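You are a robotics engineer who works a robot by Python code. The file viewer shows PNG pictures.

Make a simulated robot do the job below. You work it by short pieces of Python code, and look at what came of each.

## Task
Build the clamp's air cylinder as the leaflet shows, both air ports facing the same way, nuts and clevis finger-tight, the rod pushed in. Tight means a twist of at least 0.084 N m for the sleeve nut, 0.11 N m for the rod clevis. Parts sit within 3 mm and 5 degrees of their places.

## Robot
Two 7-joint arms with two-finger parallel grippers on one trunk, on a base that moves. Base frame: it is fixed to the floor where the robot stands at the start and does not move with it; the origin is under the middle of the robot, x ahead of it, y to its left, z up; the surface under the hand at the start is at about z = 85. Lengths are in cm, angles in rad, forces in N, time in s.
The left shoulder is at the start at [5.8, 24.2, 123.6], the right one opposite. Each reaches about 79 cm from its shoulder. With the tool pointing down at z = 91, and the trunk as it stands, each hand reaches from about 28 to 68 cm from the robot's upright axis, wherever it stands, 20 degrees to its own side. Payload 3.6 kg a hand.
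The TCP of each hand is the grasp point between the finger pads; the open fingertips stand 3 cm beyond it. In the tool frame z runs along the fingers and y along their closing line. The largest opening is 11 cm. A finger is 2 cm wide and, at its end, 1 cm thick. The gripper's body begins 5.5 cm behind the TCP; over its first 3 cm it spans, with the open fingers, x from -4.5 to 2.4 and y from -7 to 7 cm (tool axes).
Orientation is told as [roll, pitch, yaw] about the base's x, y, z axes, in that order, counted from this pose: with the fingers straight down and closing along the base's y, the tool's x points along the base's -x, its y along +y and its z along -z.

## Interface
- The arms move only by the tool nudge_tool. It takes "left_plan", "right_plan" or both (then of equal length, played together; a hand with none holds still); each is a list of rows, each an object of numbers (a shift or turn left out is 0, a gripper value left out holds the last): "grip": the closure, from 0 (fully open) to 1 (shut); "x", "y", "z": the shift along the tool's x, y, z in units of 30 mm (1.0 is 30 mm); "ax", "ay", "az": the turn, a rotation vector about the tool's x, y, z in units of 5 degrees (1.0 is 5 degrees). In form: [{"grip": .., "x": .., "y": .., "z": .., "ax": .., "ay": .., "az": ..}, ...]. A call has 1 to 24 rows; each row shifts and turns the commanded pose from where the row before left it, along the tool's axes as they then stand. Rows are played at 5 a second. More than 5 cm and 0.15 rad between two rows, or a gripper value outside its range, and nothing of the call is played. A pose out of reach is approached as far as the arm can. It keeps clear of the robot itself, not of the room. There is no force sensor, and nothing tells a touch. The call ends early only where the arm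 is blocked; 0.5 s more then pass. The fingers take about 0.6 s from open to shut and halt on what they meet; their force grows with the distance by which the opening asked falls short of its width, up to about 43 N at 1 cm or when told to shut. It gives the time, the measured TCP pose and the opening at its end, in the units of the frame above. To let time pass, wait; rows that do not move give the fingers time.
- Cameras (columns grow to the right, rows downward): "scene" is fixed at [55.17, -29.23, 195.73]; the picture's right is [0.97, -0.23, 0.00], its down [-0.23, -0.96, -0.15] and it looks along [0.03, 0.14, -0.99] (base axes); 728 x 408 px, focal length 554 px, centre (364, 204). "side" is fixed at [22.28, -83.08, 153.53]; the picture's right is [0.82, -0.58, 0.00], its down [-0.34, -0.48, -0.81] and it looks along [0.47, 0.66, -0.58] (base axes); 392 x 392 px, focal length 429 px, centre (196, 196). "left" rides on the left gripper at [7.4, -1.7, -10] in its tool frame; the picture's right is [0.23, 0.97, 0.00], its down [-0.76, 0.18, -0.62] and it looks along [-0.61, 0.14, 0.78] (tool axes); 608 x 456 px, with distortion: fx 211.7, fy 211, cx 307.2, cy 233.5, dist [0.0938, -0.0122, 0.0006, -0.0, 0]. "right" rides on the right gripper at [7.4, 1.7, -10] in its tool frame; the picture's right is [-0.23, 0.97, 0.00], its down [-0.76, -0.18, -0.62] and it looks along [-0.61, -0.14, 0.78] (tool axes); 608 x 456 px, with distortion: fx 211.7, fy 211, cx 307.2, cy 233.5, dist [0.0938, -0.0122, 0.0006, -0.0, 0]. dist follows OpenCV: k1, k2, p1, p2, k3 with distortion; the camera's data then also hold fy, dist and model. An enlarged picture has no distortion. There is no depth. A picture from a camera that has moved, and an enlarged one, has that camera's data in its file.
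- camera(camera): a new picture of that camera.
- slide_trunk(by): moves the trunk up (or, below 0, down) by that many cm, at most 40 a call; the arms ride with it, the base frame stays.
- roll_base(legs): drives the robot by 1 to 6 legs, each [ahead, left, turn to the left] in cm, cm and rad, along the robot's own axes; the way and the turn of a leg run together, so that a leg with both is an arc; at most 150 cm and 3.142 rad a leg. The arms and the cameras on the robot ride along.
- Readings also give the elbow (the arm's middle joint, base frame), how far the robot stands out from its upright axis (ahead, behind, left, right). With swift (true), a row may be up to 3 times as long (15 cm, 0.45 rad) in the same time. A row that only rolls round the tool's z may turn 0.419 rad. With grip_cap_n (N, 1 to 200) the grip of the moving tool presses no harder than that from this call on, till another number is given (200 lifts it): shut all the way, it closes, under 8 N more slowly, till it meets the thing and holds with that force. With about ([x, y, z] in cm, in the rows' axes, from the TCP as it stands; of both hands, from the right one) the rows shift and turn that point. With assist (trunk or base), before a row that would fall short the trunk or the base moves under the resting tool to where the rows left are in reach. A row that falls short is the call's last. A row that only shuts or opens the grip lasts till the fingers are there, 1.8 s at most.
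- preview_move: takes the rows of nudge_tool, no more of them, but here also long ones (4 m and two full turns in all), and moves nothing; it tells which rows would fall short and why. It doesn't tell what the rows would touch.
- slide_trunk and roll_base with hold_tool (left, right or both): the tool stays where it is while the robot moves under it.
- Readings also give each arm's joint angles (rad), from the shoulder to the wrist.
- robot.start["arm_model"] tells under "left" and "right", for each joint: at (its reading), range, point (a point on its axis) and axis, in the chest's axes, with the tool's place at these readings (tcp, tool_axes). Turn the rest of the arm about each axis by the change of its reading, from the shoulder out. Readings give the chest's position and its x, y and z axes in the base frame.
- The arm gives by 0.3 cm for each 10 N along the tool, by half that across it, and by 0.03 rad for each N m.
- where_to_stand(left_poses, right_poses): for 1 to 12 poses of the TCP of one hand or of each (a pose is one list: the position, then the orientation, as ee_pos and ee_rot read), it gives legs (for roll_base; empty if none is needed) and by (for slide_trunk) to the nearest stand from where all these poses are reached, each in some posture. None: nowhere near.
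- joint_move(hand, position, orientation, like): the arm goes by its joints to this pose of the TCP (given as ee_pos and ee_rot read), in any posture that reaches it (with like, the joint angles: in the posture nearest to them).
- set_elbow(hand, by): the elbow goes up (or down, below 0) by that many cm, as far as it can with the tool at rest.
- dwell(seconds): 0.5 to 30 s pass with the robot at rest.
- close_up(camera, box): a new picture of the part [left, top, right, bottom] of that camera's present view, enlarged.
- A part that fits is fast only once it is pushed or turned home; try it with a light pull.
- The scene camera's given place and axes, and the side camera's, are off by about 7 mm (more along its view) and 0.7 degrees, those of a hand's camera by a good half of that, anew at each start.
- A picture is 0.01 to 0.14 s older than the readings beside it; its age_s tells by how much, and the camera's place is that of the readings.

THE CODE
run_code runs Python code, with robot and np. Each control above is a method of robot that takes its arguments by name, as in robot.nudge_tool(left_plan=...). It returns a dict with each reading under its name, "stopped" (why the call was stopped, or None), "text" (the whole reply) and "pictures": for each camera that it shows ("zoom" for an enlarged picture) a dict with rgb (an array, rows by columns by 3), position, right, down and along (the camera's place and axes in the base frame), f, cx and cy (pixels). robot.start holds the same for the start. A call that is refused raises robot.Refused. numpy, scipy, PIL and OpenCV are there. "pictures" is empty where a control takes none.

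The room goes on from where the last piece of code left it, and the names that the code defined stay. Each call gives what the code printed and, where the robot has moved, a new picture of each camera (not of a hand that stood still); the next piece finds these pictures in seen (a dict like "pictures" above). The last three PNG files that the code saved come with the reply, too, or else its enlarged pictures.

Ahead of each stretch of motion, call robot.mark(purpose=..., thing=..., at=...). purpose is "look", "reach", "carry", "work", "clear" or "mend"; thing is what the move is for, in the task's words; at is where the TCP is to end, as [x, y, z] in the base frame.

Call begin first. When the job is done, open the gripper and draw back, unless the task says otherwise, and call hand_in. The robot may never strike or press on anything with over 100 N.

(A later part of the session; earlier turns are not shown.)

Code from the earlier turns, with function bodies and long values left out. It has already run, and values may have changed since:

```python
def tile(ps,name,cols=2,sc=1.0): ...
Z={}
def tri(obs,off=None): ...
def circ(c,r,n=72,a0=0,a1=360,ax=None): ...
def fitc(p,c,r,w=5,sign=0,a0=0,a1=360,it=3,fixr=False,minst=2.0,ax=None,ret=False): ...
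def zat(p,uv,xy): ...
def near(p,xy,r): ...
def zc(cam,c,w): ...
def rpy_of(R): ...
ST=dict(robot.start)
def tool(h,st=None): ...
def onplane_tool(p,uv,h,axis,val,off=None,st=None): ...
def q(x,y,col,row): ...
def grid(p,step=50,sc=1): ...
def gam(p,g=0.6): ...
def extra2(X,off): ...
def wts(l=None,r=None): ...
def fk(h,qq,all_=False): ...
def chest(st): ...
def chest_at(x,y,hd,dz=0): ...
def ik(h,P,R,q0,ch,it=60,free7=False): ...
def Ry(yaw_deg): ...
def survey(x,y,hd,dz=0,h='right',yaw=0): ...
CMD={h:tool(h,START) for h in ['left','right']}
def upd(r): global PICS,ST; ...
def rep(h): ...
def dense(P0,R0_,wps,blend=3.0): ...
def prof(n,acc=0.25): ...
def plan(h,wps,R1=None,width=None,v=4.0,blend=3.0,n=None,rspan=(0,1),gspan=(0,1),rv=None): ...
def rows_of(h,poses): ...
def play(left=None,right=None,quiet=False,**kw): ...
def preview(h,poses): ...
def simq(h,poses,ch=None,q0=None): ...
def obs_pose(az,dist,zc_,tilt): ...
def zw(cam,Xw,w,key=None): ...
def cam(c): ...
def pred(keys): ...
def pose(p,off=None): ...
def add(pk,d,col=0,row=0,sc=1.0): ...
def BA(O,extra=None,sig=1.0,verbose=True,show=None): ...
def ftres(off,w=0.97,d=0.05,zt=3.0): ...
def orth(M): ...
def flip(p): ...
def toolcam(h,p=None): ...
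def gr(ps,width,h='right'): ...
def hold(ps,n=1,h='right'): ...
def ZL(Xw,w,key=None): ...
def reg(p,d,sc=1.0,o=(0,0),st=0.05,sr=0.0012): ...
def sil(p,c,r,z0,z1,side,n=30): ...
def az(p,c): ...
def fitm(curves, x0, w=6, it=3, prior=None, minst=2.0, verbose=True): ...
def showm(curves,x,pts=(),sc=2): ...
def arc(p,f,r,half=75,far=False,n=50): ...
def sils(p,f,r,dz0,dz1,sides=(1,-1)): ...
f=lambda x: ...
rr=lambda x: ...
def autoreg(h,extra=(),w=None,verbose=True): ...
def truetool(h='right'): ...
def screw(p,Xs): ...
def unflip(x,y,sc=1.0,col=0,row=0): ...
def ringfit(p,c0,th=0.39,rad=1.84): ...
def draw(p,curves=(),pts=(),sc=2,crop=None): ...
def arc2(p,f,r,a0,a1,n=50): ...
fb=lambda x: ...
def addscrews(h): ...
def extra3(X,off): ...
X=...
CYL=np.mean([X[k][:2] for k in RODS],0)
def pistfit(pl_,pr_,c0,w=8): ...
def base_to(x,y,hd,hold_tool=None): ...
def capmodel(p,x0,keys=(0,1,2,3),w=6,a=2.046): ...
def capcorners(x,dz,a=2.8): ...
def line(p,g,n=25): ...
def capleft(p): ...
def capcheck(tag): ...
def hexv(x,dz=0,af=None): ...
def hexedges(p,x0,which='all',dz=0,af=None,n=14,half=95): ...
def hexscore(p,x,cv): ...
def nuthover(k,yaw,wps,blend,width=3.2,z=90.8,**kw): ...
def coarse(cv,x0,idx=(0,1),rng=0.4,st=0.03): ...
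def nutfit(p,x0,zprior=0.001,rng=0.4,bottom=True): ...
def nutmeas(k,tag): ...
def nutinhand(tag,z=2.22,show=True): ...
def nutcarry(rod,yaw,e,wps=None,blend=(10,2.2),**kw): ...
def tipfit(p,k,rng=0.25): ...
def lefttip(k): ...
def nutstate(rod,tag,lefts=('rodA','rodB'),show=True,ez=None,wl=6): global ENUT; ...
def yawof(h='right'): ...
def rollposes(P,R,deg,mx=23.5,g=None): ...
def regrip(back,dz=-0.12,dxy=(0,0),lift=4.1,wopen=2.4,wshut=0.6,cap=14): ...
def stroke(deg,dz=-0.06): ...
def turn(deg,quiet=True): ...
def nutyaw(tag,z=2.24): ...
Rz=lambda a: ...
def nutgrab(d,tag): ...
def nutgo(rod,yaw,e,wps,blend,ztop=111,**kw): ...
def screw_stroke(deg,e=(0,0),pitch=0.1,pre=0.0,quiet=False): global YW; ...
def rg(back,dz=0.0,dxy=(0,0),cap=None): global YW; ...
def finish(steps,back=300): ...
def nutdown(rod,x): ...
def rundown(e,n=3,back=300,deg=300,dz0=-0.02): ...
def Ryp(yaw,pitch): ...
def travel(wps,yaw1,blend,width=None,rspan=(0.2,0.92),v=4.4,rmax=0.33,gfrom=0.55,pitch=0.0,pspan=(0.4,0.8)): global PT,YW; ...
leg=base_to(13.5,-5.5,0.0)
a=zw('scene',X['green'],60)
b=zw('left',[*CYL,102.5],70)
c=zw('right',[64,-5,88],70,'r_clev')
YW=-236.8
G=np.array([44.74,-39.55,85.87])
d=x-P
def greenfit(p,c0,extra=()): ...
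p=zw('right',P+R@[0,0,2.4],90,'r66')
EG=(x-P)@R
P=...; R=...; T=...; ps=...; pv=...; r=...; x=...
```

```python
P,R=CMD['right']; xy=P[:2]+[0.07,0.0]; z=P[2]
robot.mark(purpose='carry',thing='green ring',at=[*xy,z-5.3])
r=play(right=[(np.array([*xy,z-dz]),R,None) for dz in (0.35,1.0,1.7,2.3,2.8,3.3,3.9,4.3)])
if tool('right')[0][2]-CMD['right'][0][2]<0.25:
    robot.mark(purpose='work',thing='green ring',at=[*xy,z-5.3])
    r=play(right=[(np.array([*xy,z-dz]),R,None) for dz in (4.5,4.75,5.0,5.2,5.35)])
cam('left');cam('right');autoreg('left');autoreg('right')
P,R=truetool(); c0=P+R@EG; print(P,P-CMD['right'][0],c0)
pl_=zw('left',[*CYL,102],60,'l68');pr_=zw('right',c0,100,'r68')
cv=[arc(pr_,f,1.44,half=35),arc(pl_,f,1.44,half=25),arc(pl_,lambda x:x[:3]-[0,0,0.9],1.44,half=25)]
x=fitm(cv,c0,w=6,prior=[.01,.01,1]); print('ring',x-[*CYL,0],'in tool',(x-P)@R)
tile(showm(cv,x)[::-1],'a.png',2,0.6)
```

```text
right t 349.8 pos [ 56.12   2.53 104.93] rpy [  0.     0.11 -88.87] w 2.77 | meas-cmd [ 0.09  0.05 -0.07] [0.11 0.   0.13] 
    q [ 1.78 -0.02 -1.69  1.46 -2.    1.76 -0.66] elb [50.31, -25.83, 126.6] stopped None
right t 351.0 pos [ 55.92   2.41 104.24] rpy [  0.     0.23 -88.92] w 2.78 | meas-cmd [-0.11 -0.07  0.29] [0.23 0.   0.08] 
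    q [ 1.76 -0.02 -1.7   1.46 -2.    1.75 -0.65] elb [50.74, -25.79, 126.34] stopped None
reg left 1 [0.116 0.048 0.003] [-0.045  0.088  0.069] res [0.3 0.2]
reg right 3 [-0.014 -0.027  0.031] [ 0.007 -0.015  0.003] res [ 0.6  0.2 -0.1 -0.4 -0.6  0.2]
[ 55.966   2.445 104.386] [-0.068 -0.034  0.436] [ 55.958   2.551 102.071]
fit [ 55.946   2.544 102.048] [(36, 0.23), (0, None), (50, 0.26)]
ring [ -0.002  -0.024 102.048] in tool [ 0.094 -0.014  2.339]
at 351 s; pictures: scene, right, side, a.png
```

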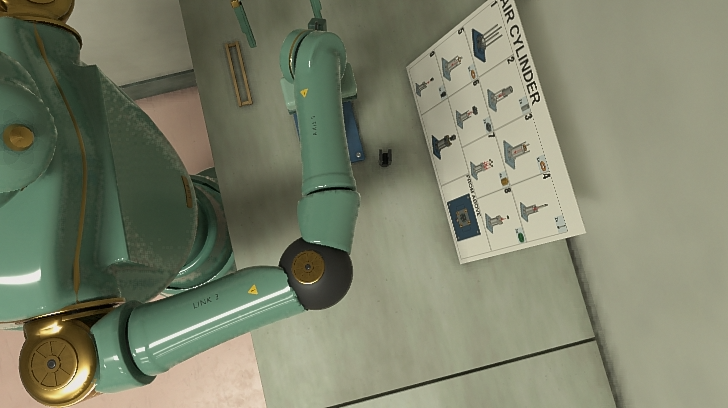

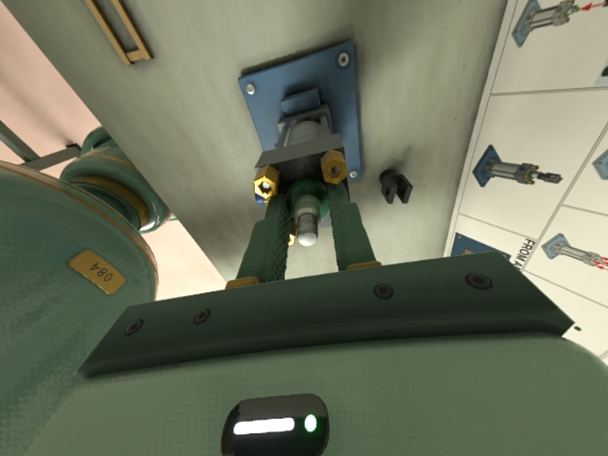

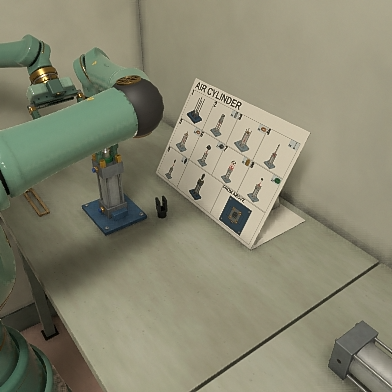

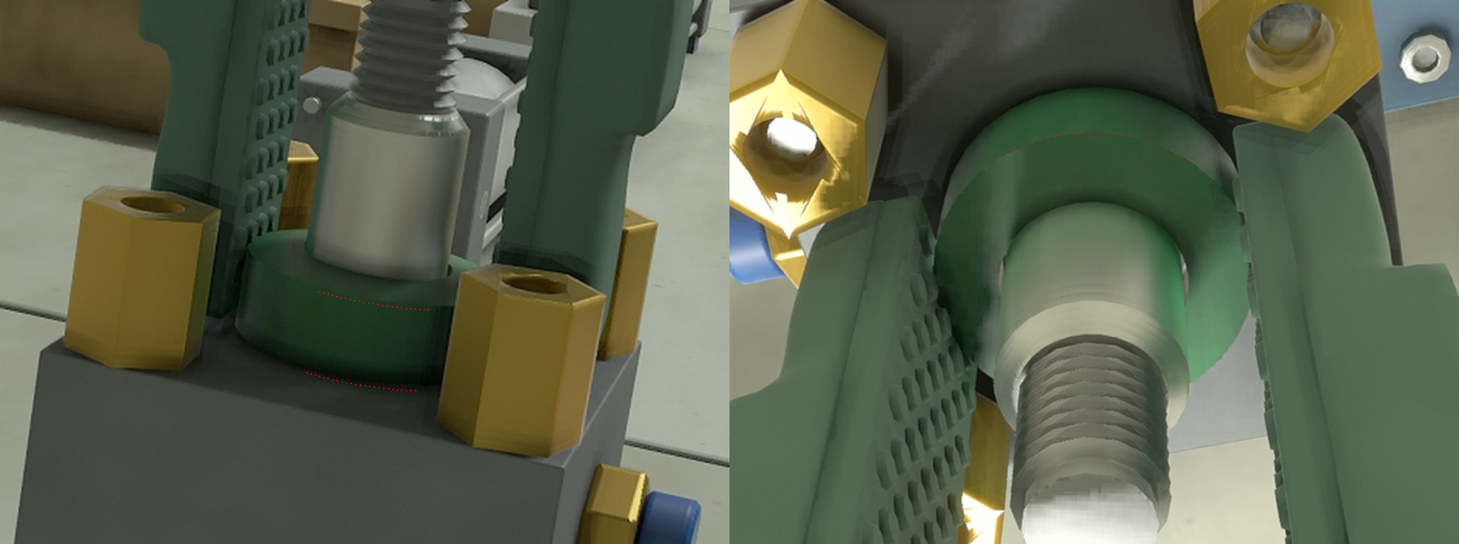

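```python
P,R=CMD['right']
r=play(right=[(P+[0,0,0.35],R,None),(P+[0,0,0.62],R,None)])
cam('left');cam('right');autoreg('left');autoreg('right')
def greenz(tag):
    P,R=truetool(); c0=P+R@EG; print(P,P-CMD['right'][0],c0)
    pl_=zw('left',[*CYL,102],60,'l'+tag);pr_=zw('right',c0,100,'r'+tag)
    cv=[arc(pr_,f,1.44,half=35),arc(pl_,lambda x:x[:3]-[0,0,0.9],1.44,half=25)]
    x=fitm(cv,[55.946,2.544,c0[2]],w=8,prior=[.01,.01,1]); print('ring',x-[*CYL,0],'in tool',(x-P)@R)
    tile(showm(cv,x)[::-1],'a.png',2,0.6)
greenz('69')
```

```text
right t 351.6 pos [ 55.94   2.41 104.23] rpy [ -0.23   0.17 -88.92] w 2.77 | meas-cmd [-0.09 -0.07 -0.34] [0.17 0.23 0.08] 
    q [ 1.77 -0.02 -1.7   1.47 -2.    1.75 -0.65] elb [50.74, -25.79, 126.34] stopped None
reg left 1 [0.108 0.049 0.004] [-0.047  0.083  0.067] res [0.3 0.2]
reg right 3 [-0.019 -0.006  0.044] [-0.02   0.003 -0.027] res [ 0.6  0.4 -0.3 -0.5 -0.4  0.2]
[ 55.962   2.415 104.371] [-0.072 -0.063 -0.199] [ 55.948   2.522 102.055]
fit [ 55.944   2.512 102.037] [(36, 0.18), (50, 0.34)]
ring [ -0.004  -0.055 102.037] in tool [ 0.091 -0.007  2.334]
at 352 s; pictures: scene, side, a.png
```

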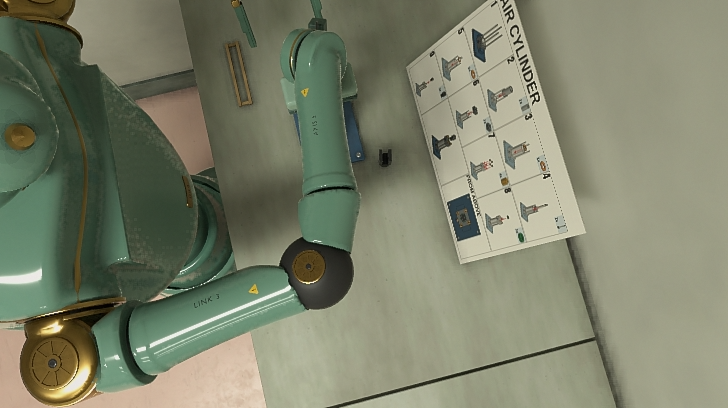

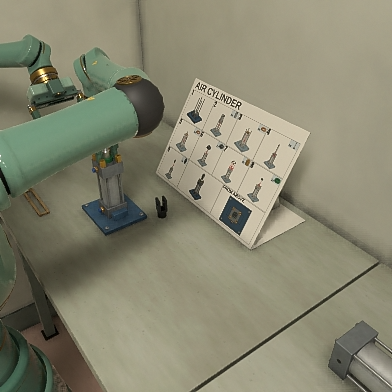

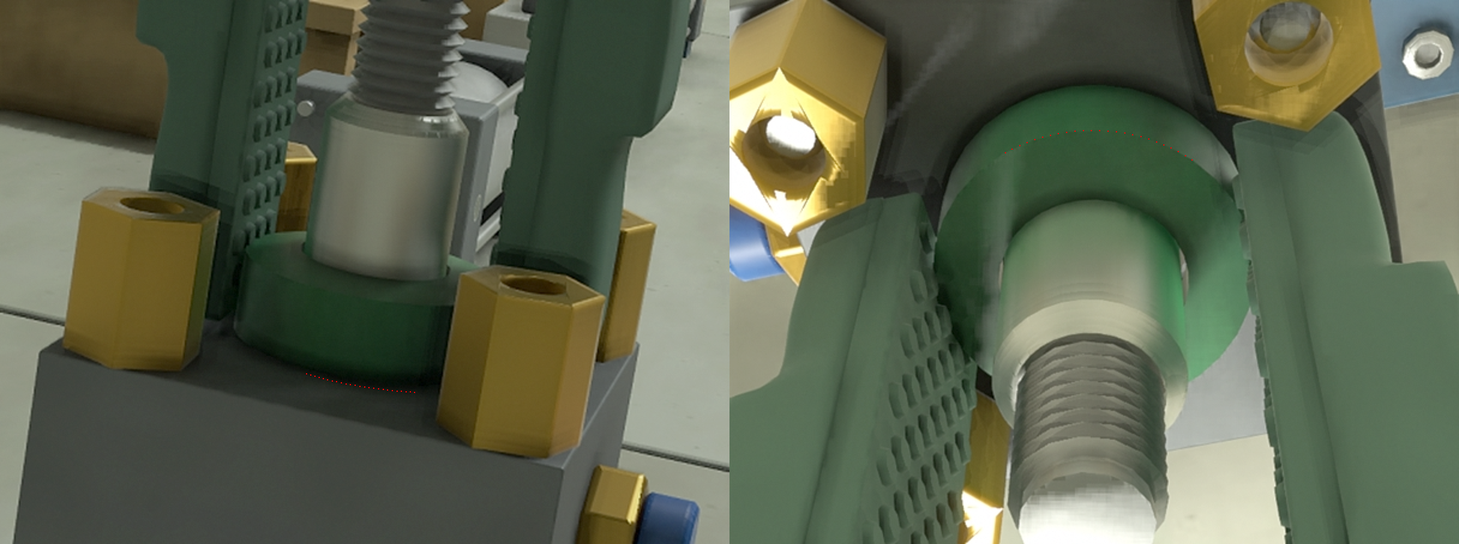

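```python
Z['r_clev']=zw('right',[64,-5,88],60)
Z['l_clev']=zw('left',[64,-5,88],60)
tile([gam(Z[k],0.45) for k in ['sc_clev','sd_clev2','r_clev','l_clev']],'a.png',2)
```

```text
at 352 s; pictures: a.png
```

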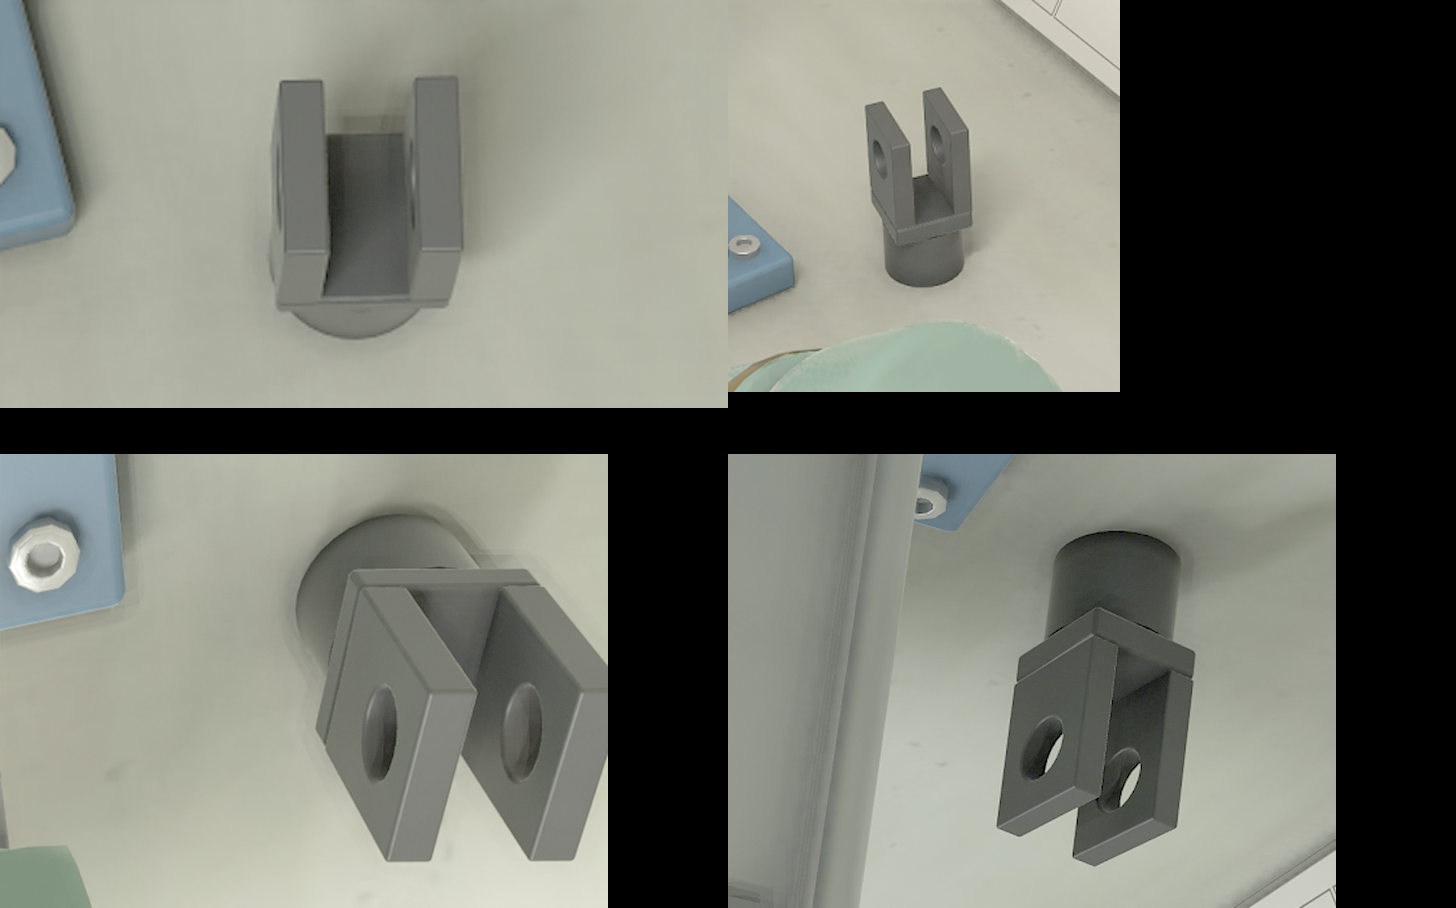

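```python
cc={'NW':[('sc_clev',(280,81)),('sd_clev2',(137,106)),('r_clev',(429,239))],'SW':[('sc_clev',(284,251)),('sd_clev2',(165,149)),('r_clev',(389,406))],'NE':[('sc_clev',(458,76)),('sd_clev2',(212,87))],'SE':[('sc_clev',(463,248)),('sd_clev2',(240,129)),('r_clev',(573,406))]}
CC={}
for k,v in cc.items():
    CC[k],e_=tri([(Z[a],uv) for a,uv in v]); print(k,CC[k],e_)
CL=np.mean(list(CC.values()),0); u=(CC['NE']+CC['SE']-CC['NW']-CC['SW'])/2; v=(CC['NE']-CC['SE']+CC['NW']-CC['SW'])/2
print(CL,np.linalg.norm(u),np.linalg.norm(v),np.degrees(np.arctan2(u[1],u[0])),np.degrees(np.arctan2(v[1],v[0]))-90)
p=Z['sd_clev2']
print('shank bottom',zat(p,(924-728,286),near(p,CL[:2],1.2)),'fork base bottom',zat(p,(898-728,245),CC['SW'][:2]),'top of base',zat(p,(897-728,233),CC['SW'][:2]))
print(fitm(sils(p,lambda x:np.array([x[0],x[1],85.1]),lambda x:x[2],0.1,1.2)+sils(Z['l_clev'],lambda x:np.array([x[0],x[1],85.1]),lambda x:x[2],0.1,1.2),[*CL[:2],1.2],w=10))
```

```text
NW [64.842 -4.061 90.393] [0.007 0.004 0.004]
SW [64.398 -6.337 90.373] [0.041 0.023 0.021]
NE [67.15  -4.531 90.416] [0.013 0.013]
SE [66.68  -6.813 90.403] [0.014 0.011 0.01 ]
[65.768 -5.436 90.396] 2.343196845776281 2.324695909089744 -11.639186917946965 -11.337566171758098
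shank bottom [65.122 -6.449 85.111] fork base bottom [64.393 -6.335 86.892] top of base [64.387 -6.331 87.334]
fit [65.767 -5.408  1.179] [(29, 0.56), (30, 0.42), (30, 0.17), (30, 0.35)]
[65.767 -5.408  1.179]
at 352 s; pictures: none, as the robot has not moved
```

```python
P,R=CMD['right']; P=P-[0,0,0.2]
robot.mark(purpose='clear',thing='green ring',at=[P[0],P[1],110])
r=play(right=[(P,R,1-4.2/11),(P,R,None)],quiet=True)
CL=np.array([65.77,-5.42,90.40]); T=np.array([CL[0]+0.03,CL[1]+0.03,94.3])
ps=travel([[P[0],P[1],111.5],[T[0],T[1],109],T],-101.5,[2.2,5],rspan=(0.3,0.8),v=4.0)
pv=robot.preview_move(right_plan=rows_of('right',ps))['text']; print(len(ps),pv,[p[0].round(1).tolist() for p in ps])
def forkedges(p,dz=0,a=1.18):
    def cs(x): return [x[:3]+a*2**.5*np.array([np.cos(x[3]+np.pi/4+i*np.pi/2),np.sin(x[3]+np.pi/4+i*np.pi/2),0])+[0,0,dz] for i in range(4)]
    L=lambda i,j,u0,u1:line(p,lambda x:(cs(x)[i]+(cs(x)[j]-cs(x)[i])*u0,cs(x)[i]+(cs(x)[j]-cs(x)[i])*u1),14)
    return [L(0,3,.1,.9),L(1,2,.1,.9),L(0,1,.03,.22),L(0,1,.78,.97),L(3,2,.03,.22),L(3,2,.78,.97)]
if pv.startswith('every'):
    robot.mark(purpose='reach',thing='rod clevis',at=T.tolist())
    r=play(right=ps)
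    cam('right'); p=zw('right',CL,90,'r70'); cv=forkedges(p)
    x=coarse(cv,np.array([*CL,np.radians(-11.5)]),rng=0.3); x=fitm(cv,x,w=4,prior=[1,1,0.02,0.02]); P,R=toolcam('right'); d=x[:3]-P; print('rel',d,np.degrees(x[3]-rpy_of(R)[2]))
    tile(showm(cv,x,sc=1),'a.png',1)
```

```text
11 every row is in reach [[56.0, 2.5, 105.1], [56.0, 2.5, 107.2], [56.3, 2.3, 110.6], [59.2, -0.1, 110.7], [62.1, -2.4, 109.9], [64.8, -4.6, 108.1], [65.8, -5.4, 104.5], [65.8, -5.4, 100.6], [65.8, -5.4, 97.1], [65.8, -5.4, 95.0], [65.8, -5.4, 94.3]]
right t 354.7 pos [65.77 -5.48 94.23] rpy [  -0.23    0.   -101.41] w 4.18 | meas-cmd [-0.03 -0.09 -0.07] [0.05 0.22 0.09] 
    q [ 1.6   0.08 -1.79  1.18 -2.03  1.59 -0.74] elb [50.49, -29.02, 120.06] stopped None
fit [65.712 -5.49  90.478 -0.204] [(14, 0.01), (14, 0.01), (14, 0.01), (14, 0.03), (0, None), (0, None)]
rel [-0.007  0.    -3.783] 89.82535248744725
at 355 s; pictures: scene, right, side, a.png
```

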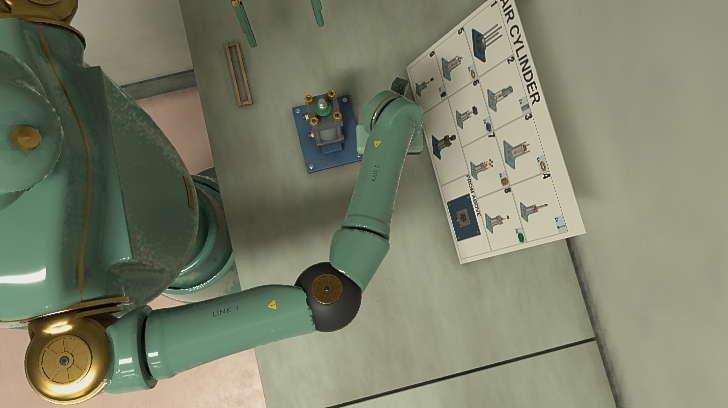

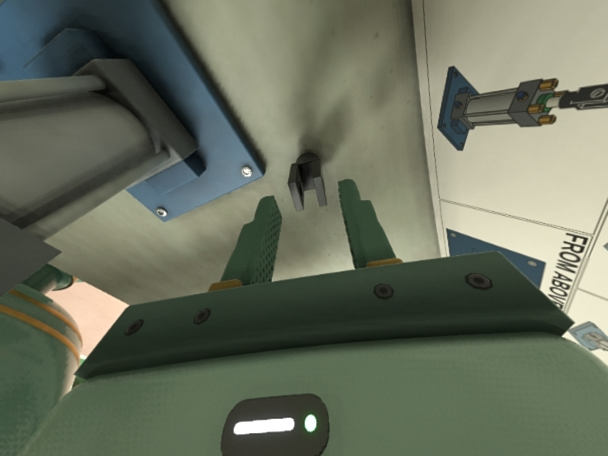

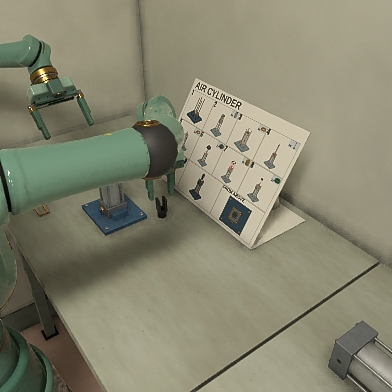

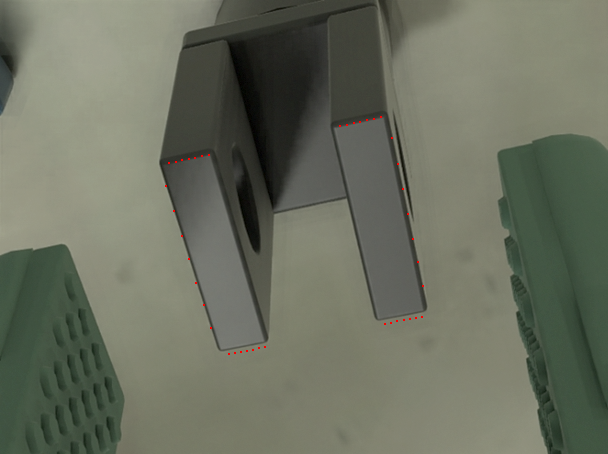

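```python
P,R=CMD['right']; T=P+[0.01,0.07,-3.06]
robot.mark(purpose='reach',thing='rod clevis',at=T.tolist())
ps=plan('right',[T],n=4); ps=[(a,b,1-3.3/11 if i>1 else None) for i,(a,b,_) in enumerate(ps)]
r=play(right=gr(hold(ps),1.4),grip_cap_n=14)
def clevinhand(tag,z=0.8):
    cam('right');P,R=truetool();c0=P+R@[0,0,z]; p=zw('right',c0,100,'r'+tag); cv=forkedges(p,a=1.19)[2:]
    x=coarse(cv,np.array([*c0,rpy_of(R)[2]+np.pi/2]),rng=0.21,st=0.015); x=fitm(cv,x,w=3,prior=[1,1,0.02,0.02]); e=(x[:3]-P)@R
    print('clevis in tool',e,'yaw diff',(np.degrees(x[3]-rpy_of(R)[2])+45)%90-45); return e,showm(cv,x,sc=1)[0]
EC,im=clevinhand('71'); im.save('b.png')
if abs(ST['right_gripper_width']-2.33)<0.15:
    P=CMD['right'][0]; T=np.array([55.97,2.56,112.3])-Ry(35)@[EC[0],0,0]
    ps=travel([[P[0],P[1],113],[T[0],T[1],114.6],T],35,[5,1.8],rspan=(0.3,0.93),v=4.0,rmax=0.3)
    pv=robot.preview_move(right_plan=rows_of('right',ps))['text']; print(len(ps),pv,simq('right',ps),[p[0].round(1).tolist() for p in ps[6:]])
    if pv.startswith('every'):
        robot.mark(purpose='carry',thing='rod clevis',at=T.tolist())
        r=play(right=ps,swift=True)
        cam('left');cam('right');autoreg('left');autoreg('right')
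        P,R=truetool(); cb=P+R@(EC+[0,0,5.35]); print(P,cb)
        pl_=zw('left',[*CYL,105.5],70,'l72');pr_=zw('right',cb,110,'r72')
        tile([draw(pl_,[circ(cb,1.18,150),circ([*CYL,105.55],0.5,80)]).rotate(180),draw(pr_,[circ(cb,1.18,150),circ([*CYL,105.55],0.5,80)])],'a.png',2,0.6)
```

```text
right t 356.8 pos [65.81 -5.45 91.18] rpy [  -0.34   -0.17 -101.36] w 2.39 | meas-cmd [ 0.   -0.13 -0.06] [-0.1   0.37  0.14] 
    q [ 1.54  0.06 -1.81  1.12 -2.04  1.54 -0.74] elb [50.27, -28.34, 118.45] stopped None
fit [65.808 -5.532 90.49  -0.197] [(13, 0.21), (14, 0.02), (11, 0.02), (11, 0.25)]
clevis in tool [-0.06  -0.047  0.787] yaw diff 0.11289674727117927
17 every row is in reach (array([ 2.03, -0.03, -1.74,  1.44, -1.74,  1.75, -2.88]), np.float64(0.0), np.float64(0.0), array([ 48.8, -25.4, 133.6])) [[65.8, -5.3, 104.4], [65.8, -5.3, 107.1], [65.7, -5.2, 109.8], [64.7, -4.4, 112.1], [62.8, -3.0, 113.4], [60.8, -1.3, 113.8], [58.7, 0.3, 114.2], [57.0, 1.7, 114.4], [56.0, 2.5, 113.6], [55.9, 2.5, 112.6], [55.9, 2.5, 112.3]]
right t 360.5 pos [ 55.86   2.5  112.24] rpy [ 0.17  0.11 35.18] w 2.4 | meas-cmd [-0.06 -0.03 -0.06] [0.07 0.19 0.18] 
    q [ 2.01 -0.03 -1.73  1.44 -1.75  1.75 -2.88] elb [48.65, -25.75, 133.7] stopped None
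reg left 1 [0.109 0.048 0.004] [-0.046  0.084  0.067] res [0.3 0.2]
reg right 3 [-0.018 -0.064  0.044] [ 0.044 -0.034  0.014] res [-0.5 -0.   0.1 -0.6  0.3  0.3]
[ 55.918   2.44  112.389] [ 55.978   2.439 106.252]
at 361 s; pictures: scene, right, side, b.png, a.png
```

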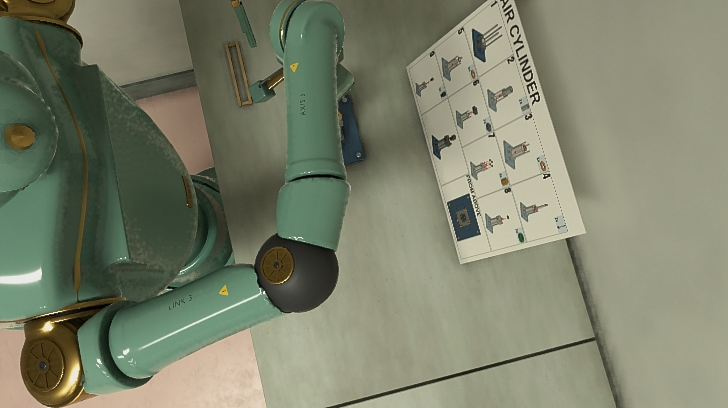

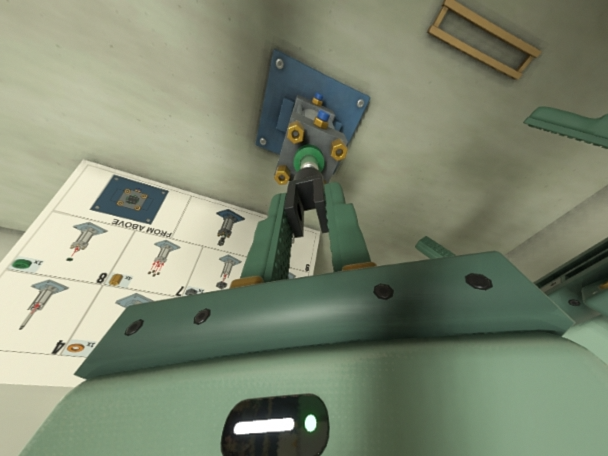

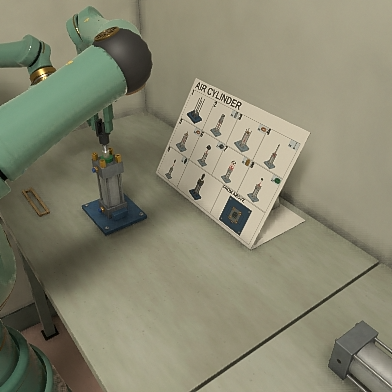

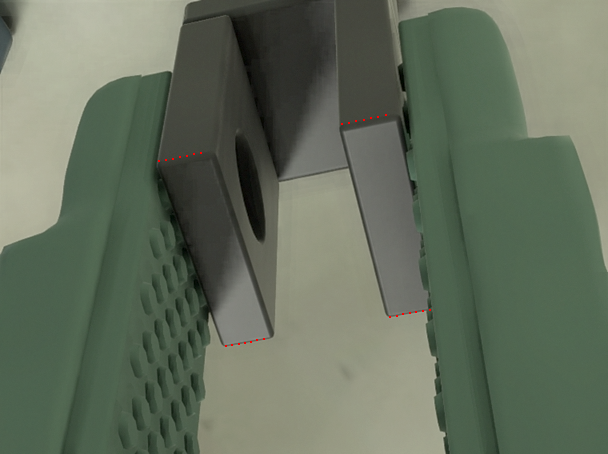

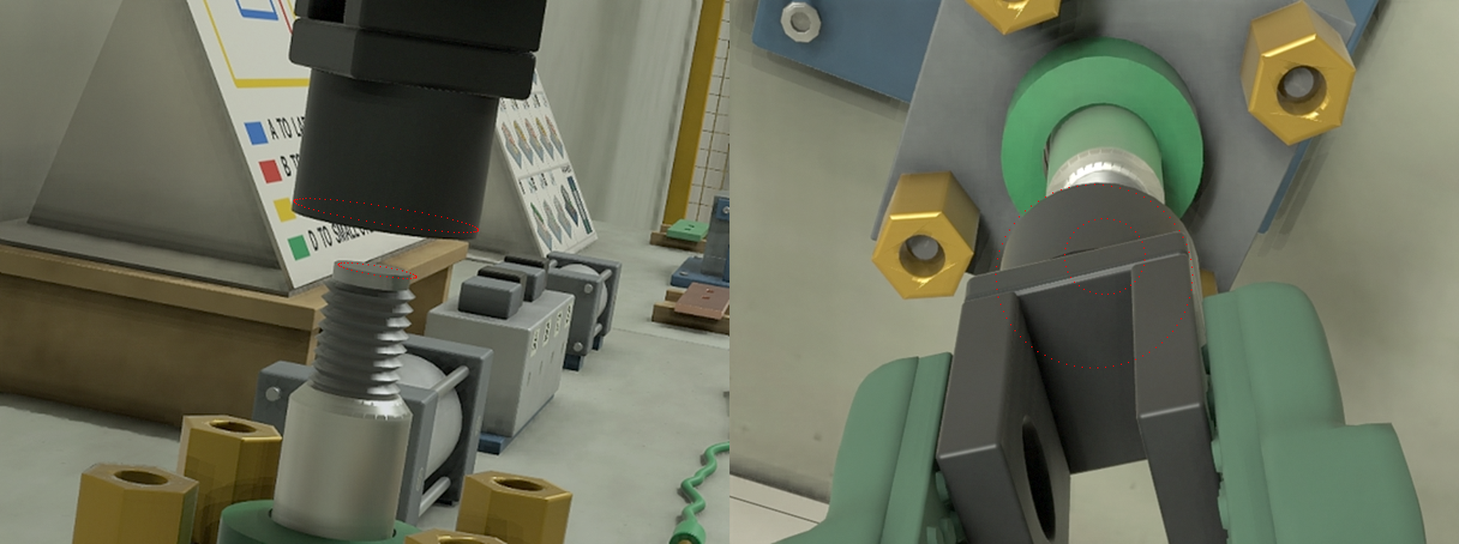

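```python
def clevstate(tag,cb=None,rodz=(-3.2,-1.95),show=True,w=8):
    cam('left');cam('right');autoreg('left',verbose=False);autoreg('right',verbose=False)
    P,R=truetool(); cb=P+R@([EC[0],0,EC[2]+5.35])
    pl_=zw('left',[*CYL,104.8],70,'l'+tag);pr_=zw('right',cb,110,'r'+tag)
    cv=sils(pl_,f,rr,0.1,1.5)+[arc(pl_,f,rr,half=65),arc(pr_,f,rr,half=65)]
    x=fitm(cv,[*cb,1.19],w=w,prior=[1,1,1,0.02])
    cvr=sils(pl_,f,0.785,*rodz)+sils(pr_,f,0.785,rodz[0],rodz[0]+0.9)
    xr=fitm(cvr,[CYL[0]+0.04,CYL[1],105.55],w=7,prior=[1,1,.001])
    print('tool',P,'tool-cmd',P-CMD['right'][0],'shank-rod',(x[:3]-xr)[:2],'bottom z %.3f'%x[2],'in tool',(x[:3]-P)@R,'yaw %.2f'%np.degrees(rpy_of(R)[2]))
    if show: tile(showm(cv+[(p,(lambda y,g=g:g(xr))) for p,g in cvr],x),'a.png',2,0.6)
    return x,xr
x,xr=clevstate('72')
```

```text
fit [ 55.974   2.509 106.153   1.191] [(28, 0.15), (28, 0.27), (50, 0.34), (50, 0.16)]
fit [ 55.994   2.602 105.55 ] [(30, 0.27), (30, 1.22), (30, 1.08), (30, 0.44)]
tool [ 55.917   2.44  112.39 ] tool-cmd [-0.003 -0.086  0.09 ] shank-rod [-0.019 -0.094] bottom z 106.153 in tool [-0.098  0.013  6.237] yaw 35.21
at 361 s; pictures: a.png
```

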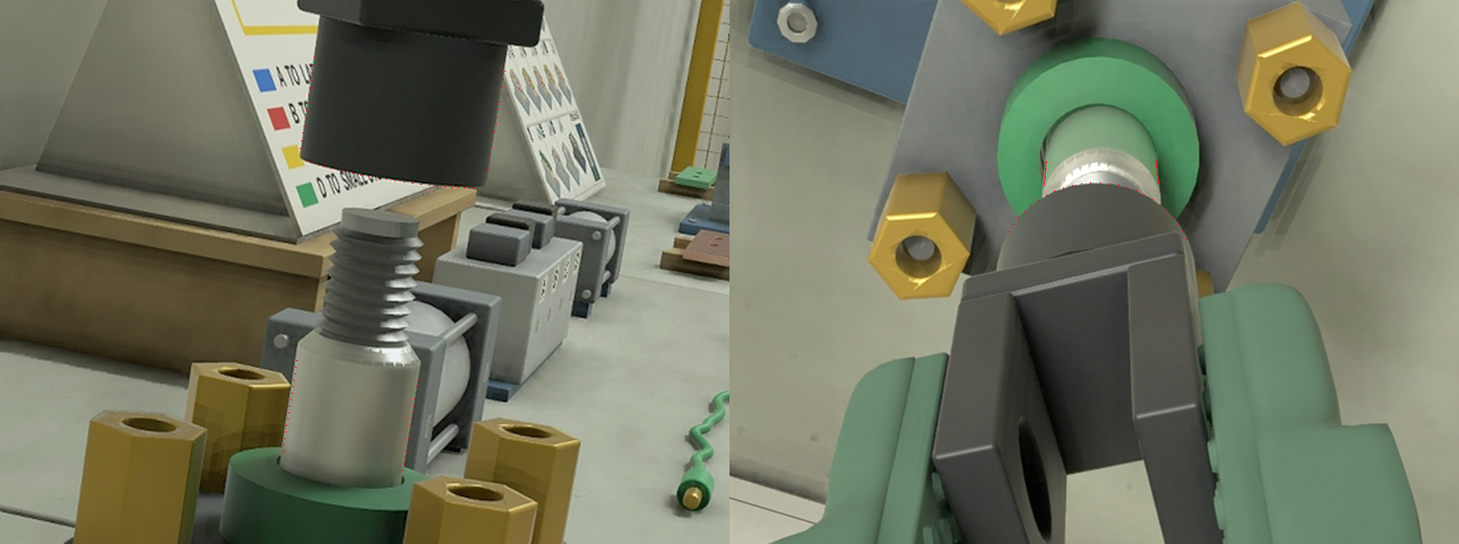

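```python
import inspect
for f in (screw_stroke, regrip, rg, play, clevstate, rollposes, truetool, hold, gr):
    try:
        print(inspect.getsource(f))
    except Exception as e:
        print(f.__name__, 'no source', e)
print(CMD['right'][0], YW)
print(clevstate('c0'))
```

```text
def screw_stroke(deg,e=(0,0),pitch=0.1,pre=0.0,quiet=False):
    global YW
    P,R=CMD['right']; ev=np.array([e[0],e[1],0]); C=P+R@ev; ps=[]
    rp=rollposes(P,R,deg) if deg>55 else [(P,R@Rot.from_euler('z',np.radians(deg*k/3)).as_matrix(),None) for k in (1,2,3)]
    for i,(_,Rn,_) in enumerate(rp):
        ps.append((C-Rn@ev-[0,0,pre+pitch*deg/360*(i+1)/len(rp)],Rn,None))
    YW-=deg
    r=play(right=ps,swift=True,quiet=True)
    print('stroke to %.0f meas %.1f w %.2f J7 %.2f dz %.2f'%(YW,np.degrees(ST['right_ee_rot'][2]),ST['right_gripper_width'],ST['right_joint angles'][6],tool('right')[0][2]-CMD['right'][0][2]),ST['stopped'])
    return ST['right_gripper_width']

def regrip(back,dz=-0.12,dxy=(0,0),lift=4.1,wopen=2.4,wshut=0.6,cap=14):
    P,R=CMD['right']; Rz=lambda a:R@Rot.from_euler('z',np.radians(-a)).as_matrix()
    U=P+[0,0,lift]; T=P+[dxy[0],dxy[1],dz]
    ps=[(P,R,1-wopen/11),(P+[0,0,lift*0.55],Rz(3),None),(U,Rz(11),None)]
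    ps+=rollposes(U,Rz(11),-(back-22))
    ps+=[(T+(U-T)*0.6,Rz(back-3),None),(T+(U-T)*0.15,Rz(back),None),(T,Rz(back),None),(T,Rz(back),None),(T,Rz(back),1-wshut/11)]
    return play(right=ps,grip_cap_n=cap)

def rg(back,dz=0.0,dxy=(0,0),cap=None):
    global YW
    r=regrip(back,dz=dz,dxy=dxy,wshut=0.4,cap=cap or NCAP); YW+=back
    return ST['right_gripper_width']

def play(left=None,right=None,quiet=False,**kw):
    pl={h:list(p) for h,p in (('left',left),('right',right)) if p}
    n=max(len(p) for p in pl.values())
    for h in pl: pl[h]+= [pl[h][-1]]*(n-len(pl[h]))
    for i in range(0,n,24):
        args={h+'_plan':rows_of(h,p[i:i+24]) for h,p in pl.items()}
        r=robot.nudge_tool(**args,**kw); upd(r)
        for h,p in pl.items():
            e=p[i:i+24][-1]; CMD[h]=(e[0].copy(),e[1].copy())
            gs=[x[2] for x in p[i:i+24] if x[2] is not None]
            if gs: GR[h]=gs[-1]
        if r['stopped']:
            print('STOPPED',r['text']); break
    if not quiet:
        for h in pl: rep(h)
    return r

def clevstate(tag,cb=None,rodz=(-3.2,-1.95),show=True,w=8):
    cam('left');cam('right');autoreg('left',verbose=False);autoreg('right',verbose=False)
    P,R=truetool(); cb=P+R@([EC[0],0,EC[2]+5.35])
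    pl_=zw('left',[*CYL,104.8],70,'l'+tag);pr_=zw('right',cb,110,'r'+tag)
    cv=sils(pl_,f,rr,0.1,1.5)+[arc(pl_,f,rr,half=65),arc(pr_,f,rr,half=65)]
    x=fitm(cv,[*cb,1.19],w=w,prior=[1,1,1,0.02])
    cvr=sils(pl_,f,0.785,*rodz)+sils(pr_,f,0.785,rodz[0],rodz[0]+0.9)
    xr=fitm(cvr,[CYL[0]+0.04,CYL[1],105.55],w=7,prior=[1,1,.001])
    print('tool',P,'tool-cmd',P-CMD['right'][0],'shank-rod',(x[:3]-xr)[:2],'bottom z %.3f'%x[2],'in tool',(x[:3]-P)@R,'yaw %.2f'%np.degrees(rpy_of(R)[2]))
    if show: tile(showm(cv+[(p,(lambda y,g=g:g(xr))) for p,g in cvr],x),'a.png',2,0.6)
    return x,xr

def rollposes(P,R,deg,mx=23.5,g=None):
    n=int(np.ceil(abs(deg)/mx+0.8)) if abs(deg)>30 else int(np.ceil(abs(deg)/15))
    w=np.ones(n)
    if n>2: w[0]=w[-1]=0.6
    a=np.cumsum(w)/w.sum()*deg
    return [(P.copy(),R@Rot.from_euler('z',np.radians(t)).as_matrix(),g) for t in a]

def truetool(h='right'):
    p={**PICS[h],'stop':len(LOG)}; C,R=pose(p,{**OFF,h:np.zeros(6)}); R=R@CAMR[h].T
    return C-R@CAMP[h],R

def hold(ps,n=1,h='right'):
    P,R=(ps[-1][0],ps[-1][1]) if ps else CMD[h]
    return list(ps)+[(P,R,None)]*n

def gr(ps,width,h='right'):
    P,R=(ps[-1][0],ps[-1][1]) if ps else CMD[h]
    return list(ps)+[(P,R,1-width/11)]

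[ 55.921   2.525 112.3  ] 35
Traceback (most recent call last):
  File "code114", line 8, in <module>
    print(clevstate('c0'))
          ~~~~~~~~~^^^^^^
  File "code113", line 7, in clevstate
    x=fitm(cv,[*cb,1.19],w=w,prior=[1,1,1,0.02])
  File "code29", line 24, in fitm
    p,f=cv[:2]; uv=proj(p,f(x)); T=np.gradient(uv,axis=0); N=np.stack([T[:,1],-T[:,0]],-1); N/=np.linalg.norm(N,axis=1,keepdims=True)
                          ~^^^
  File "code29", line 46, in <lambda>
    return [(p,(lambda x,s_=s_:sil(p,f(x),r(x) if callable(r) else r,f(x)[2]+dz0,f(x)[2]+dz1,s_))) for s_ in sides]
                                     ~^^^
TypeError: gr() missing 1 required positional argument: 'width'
at 361 s; pictures: 946_zoom.png, 947_zoom.png, 948_zoom.png
```

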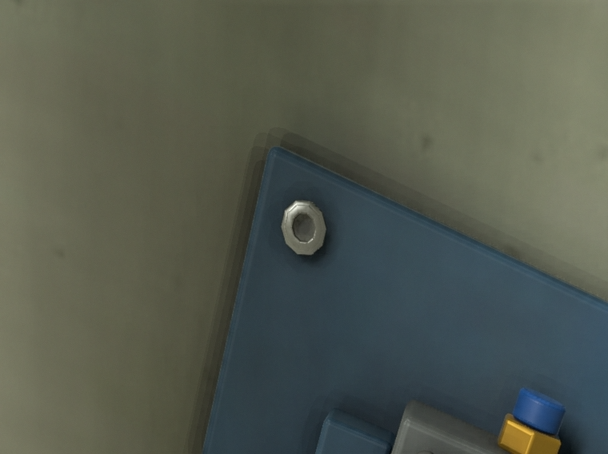

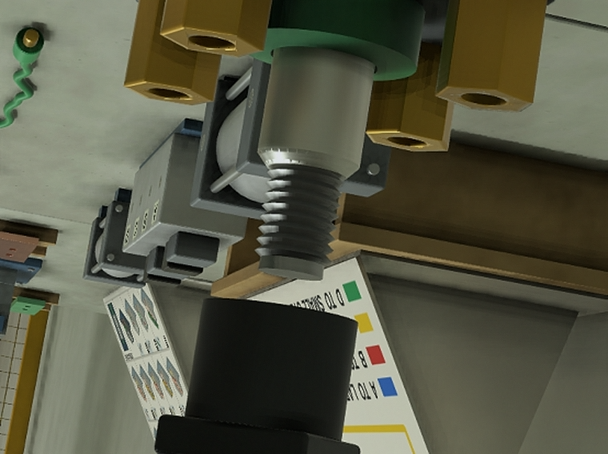

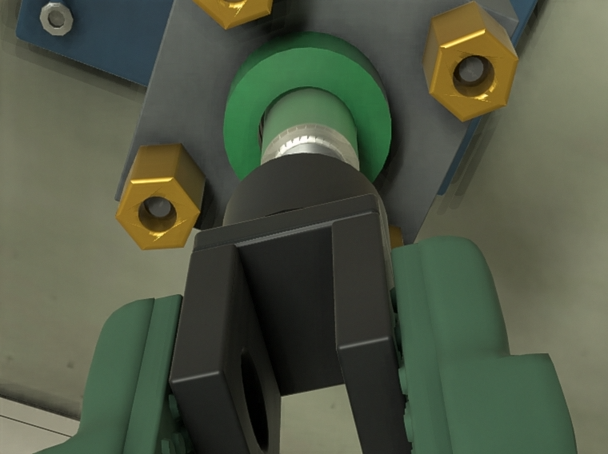

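```python
f=lambda x:x[:3]
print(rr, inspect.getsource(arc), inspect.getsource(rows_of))
print(clevstate('c0'))
```

```text
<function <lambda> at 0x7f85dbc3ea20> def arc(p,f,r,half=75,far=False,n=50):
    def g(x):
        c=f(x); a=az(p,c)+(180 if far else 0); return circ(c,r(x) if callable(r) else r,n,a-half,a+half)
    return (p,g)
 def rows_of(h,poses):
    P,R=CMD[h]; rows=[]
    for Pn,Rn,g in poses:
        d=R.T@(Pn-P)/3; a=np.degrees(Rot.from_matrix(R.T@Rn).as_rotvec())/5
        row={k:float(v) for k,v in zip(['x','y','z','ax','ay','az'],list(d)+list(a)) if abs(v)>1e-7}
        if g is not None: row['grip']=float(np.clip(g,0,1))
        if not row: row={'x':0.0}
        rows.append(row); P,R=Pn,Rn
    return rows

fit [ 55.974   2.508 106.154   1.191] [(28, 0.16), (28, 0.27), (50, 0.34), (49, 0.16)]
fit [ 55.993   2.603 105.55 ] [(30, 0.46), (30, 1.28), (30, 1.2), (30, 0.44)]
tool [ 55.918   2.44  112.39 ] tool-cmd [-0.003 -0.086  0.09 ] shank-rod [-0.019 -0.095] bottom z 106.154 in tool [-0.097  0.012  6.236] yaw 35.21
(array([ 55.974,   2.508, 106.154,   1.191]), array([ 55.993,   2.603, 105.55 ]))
at 361 s; pictures: a.png
```

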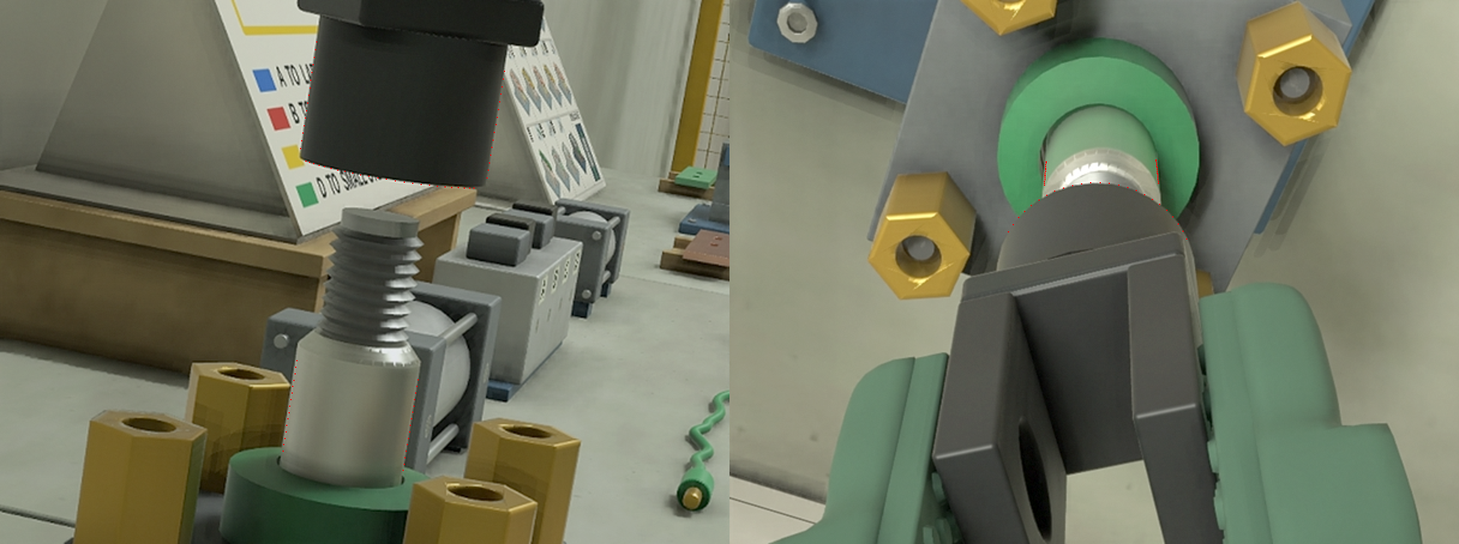

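```python
P,R=CMD['right']
T=P+[0.02,0.09,-1.0]
robot.mark(purpose='carry',thing='rod clevis',at=list(map(float,T)))
ps=[(P+[0.02,0.09,-0.25],R,None),(P+[0.02,0.09,-0.55],R,None),(P+[0.02,0.09,-0.8],R,None),(T,R,None)]
play(right=ps)
print(clevstate('c1'))
```

```text
right t 361.8 pos [ 55.76   2.46 111.3 ] rpy [ 0.23  0.11 35.12] w 2.4 | meas-cmd [-0.18 -0.16 -0.  ] [0.12 0.23 0.12] 
    q [ 1.99 -0.03 -1.74  1.44 -1.76  1.73 -2.86] elb [49.09, -25.6, 132.91] stopped None
fit [ 55.969   2.543 105.125   1.201] [(25, 1.46), (29, 0.21), (46, 0.62), (49, 0.16)]
fit [ 55.995   2.609 105.55 ] [(30, 0.38), (29, 1.12), (12, 1.63), (19, 0.13)]
tool [ 55.918   2.479 111.299] tool-cmd [-0.023 -0.137 -0.001] shank-rod [-0.026 -0.066] bottom z 105.125 in tool [-0.086  0.012  6.174] yaw 35.07
(array([ 55.969,   2.543, 105.125,   1.201]), array([ 55.995,   2.609, 105.55 ]))
at 362 s; pictures: scene, right, side, a.png
```

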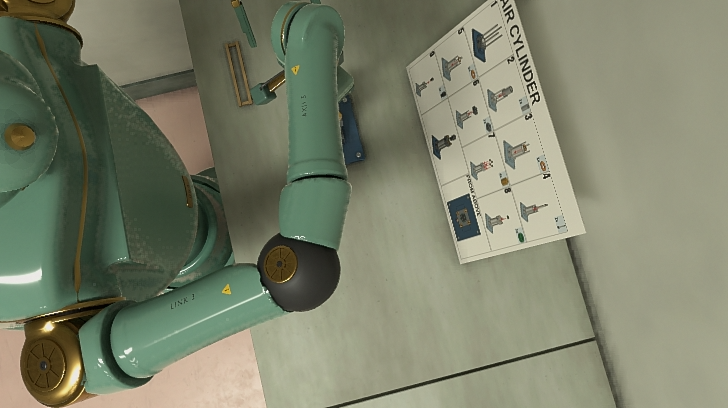

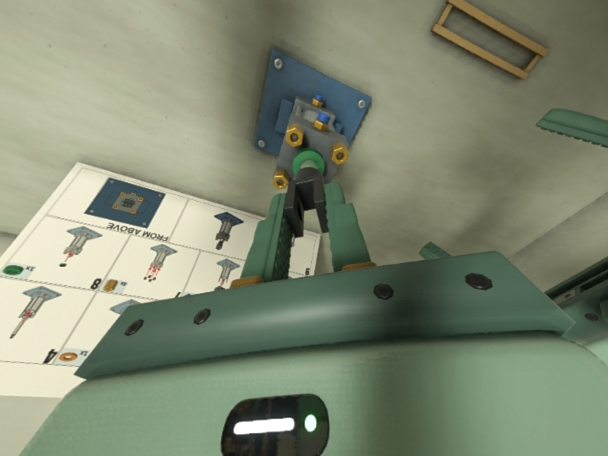

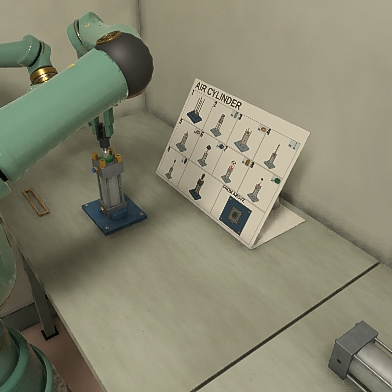

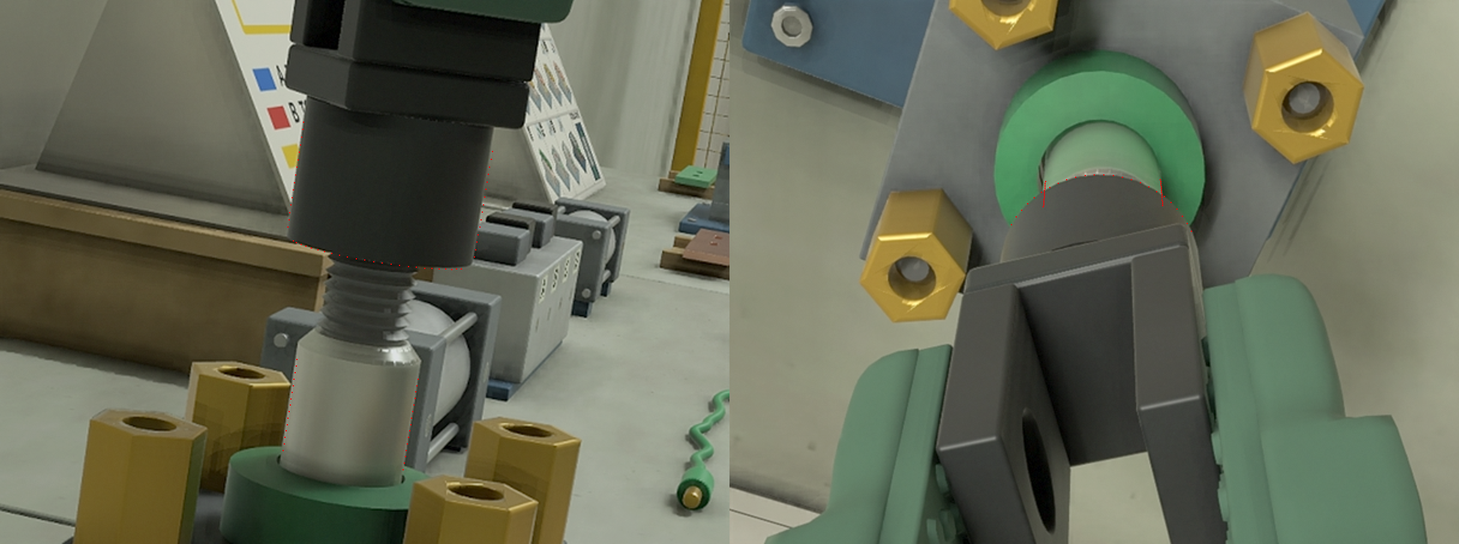

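```python
P,R=CMD['right']
T=P+[0.02,0.05,-0.5]
robot.mark(purpose='carry',thing='rod clevis',at=list(map(float,T)))
ps=[(P+[0.02,0.05,-0.2],R,None),(P+[0.02,0.05,-0.38],R,None),(T,R,None)]
play(right=ps)
print(clevstate('c2'))
```

```text
right t 362.7 pos [ 55.97   2.59 110.83] rpy [ 0.23  0.11 35.12] w 2.4 | meas-cmd [ 0.01 -0.08  0.03] [0.12 0.23 0.12] 
    q [ 1.98 -0.04 -1.75  1.44 -1.76  1.72 -2.86] elb [49.21, -25.54, 132.86] stopped None
fit [ 56.015   2.608 104.619   1.2  ] [(28, 0.67), (25, 0.62), (43, 0.35), (47, 0.13)]
fit [ 56.008   2.603 105.55 ] [(30, 1.17), (29, 0.57), (2, 1.01), (4, 0.37)]
tool [ 55.977   2.551 110.821] tool-cmd [ 0.017 -0.114  0.021] shank-rod [0.007 0.006] bottom z 104.619 in tool [-0.07   0.006  6.201] yaw 35.09
(array([ 56.015,   2.608, 104.619,   1.2  ]), array([ 56.008,   2.603, 105.55 ]))
at 363 s; pictures: scene, right, side, a.png
```

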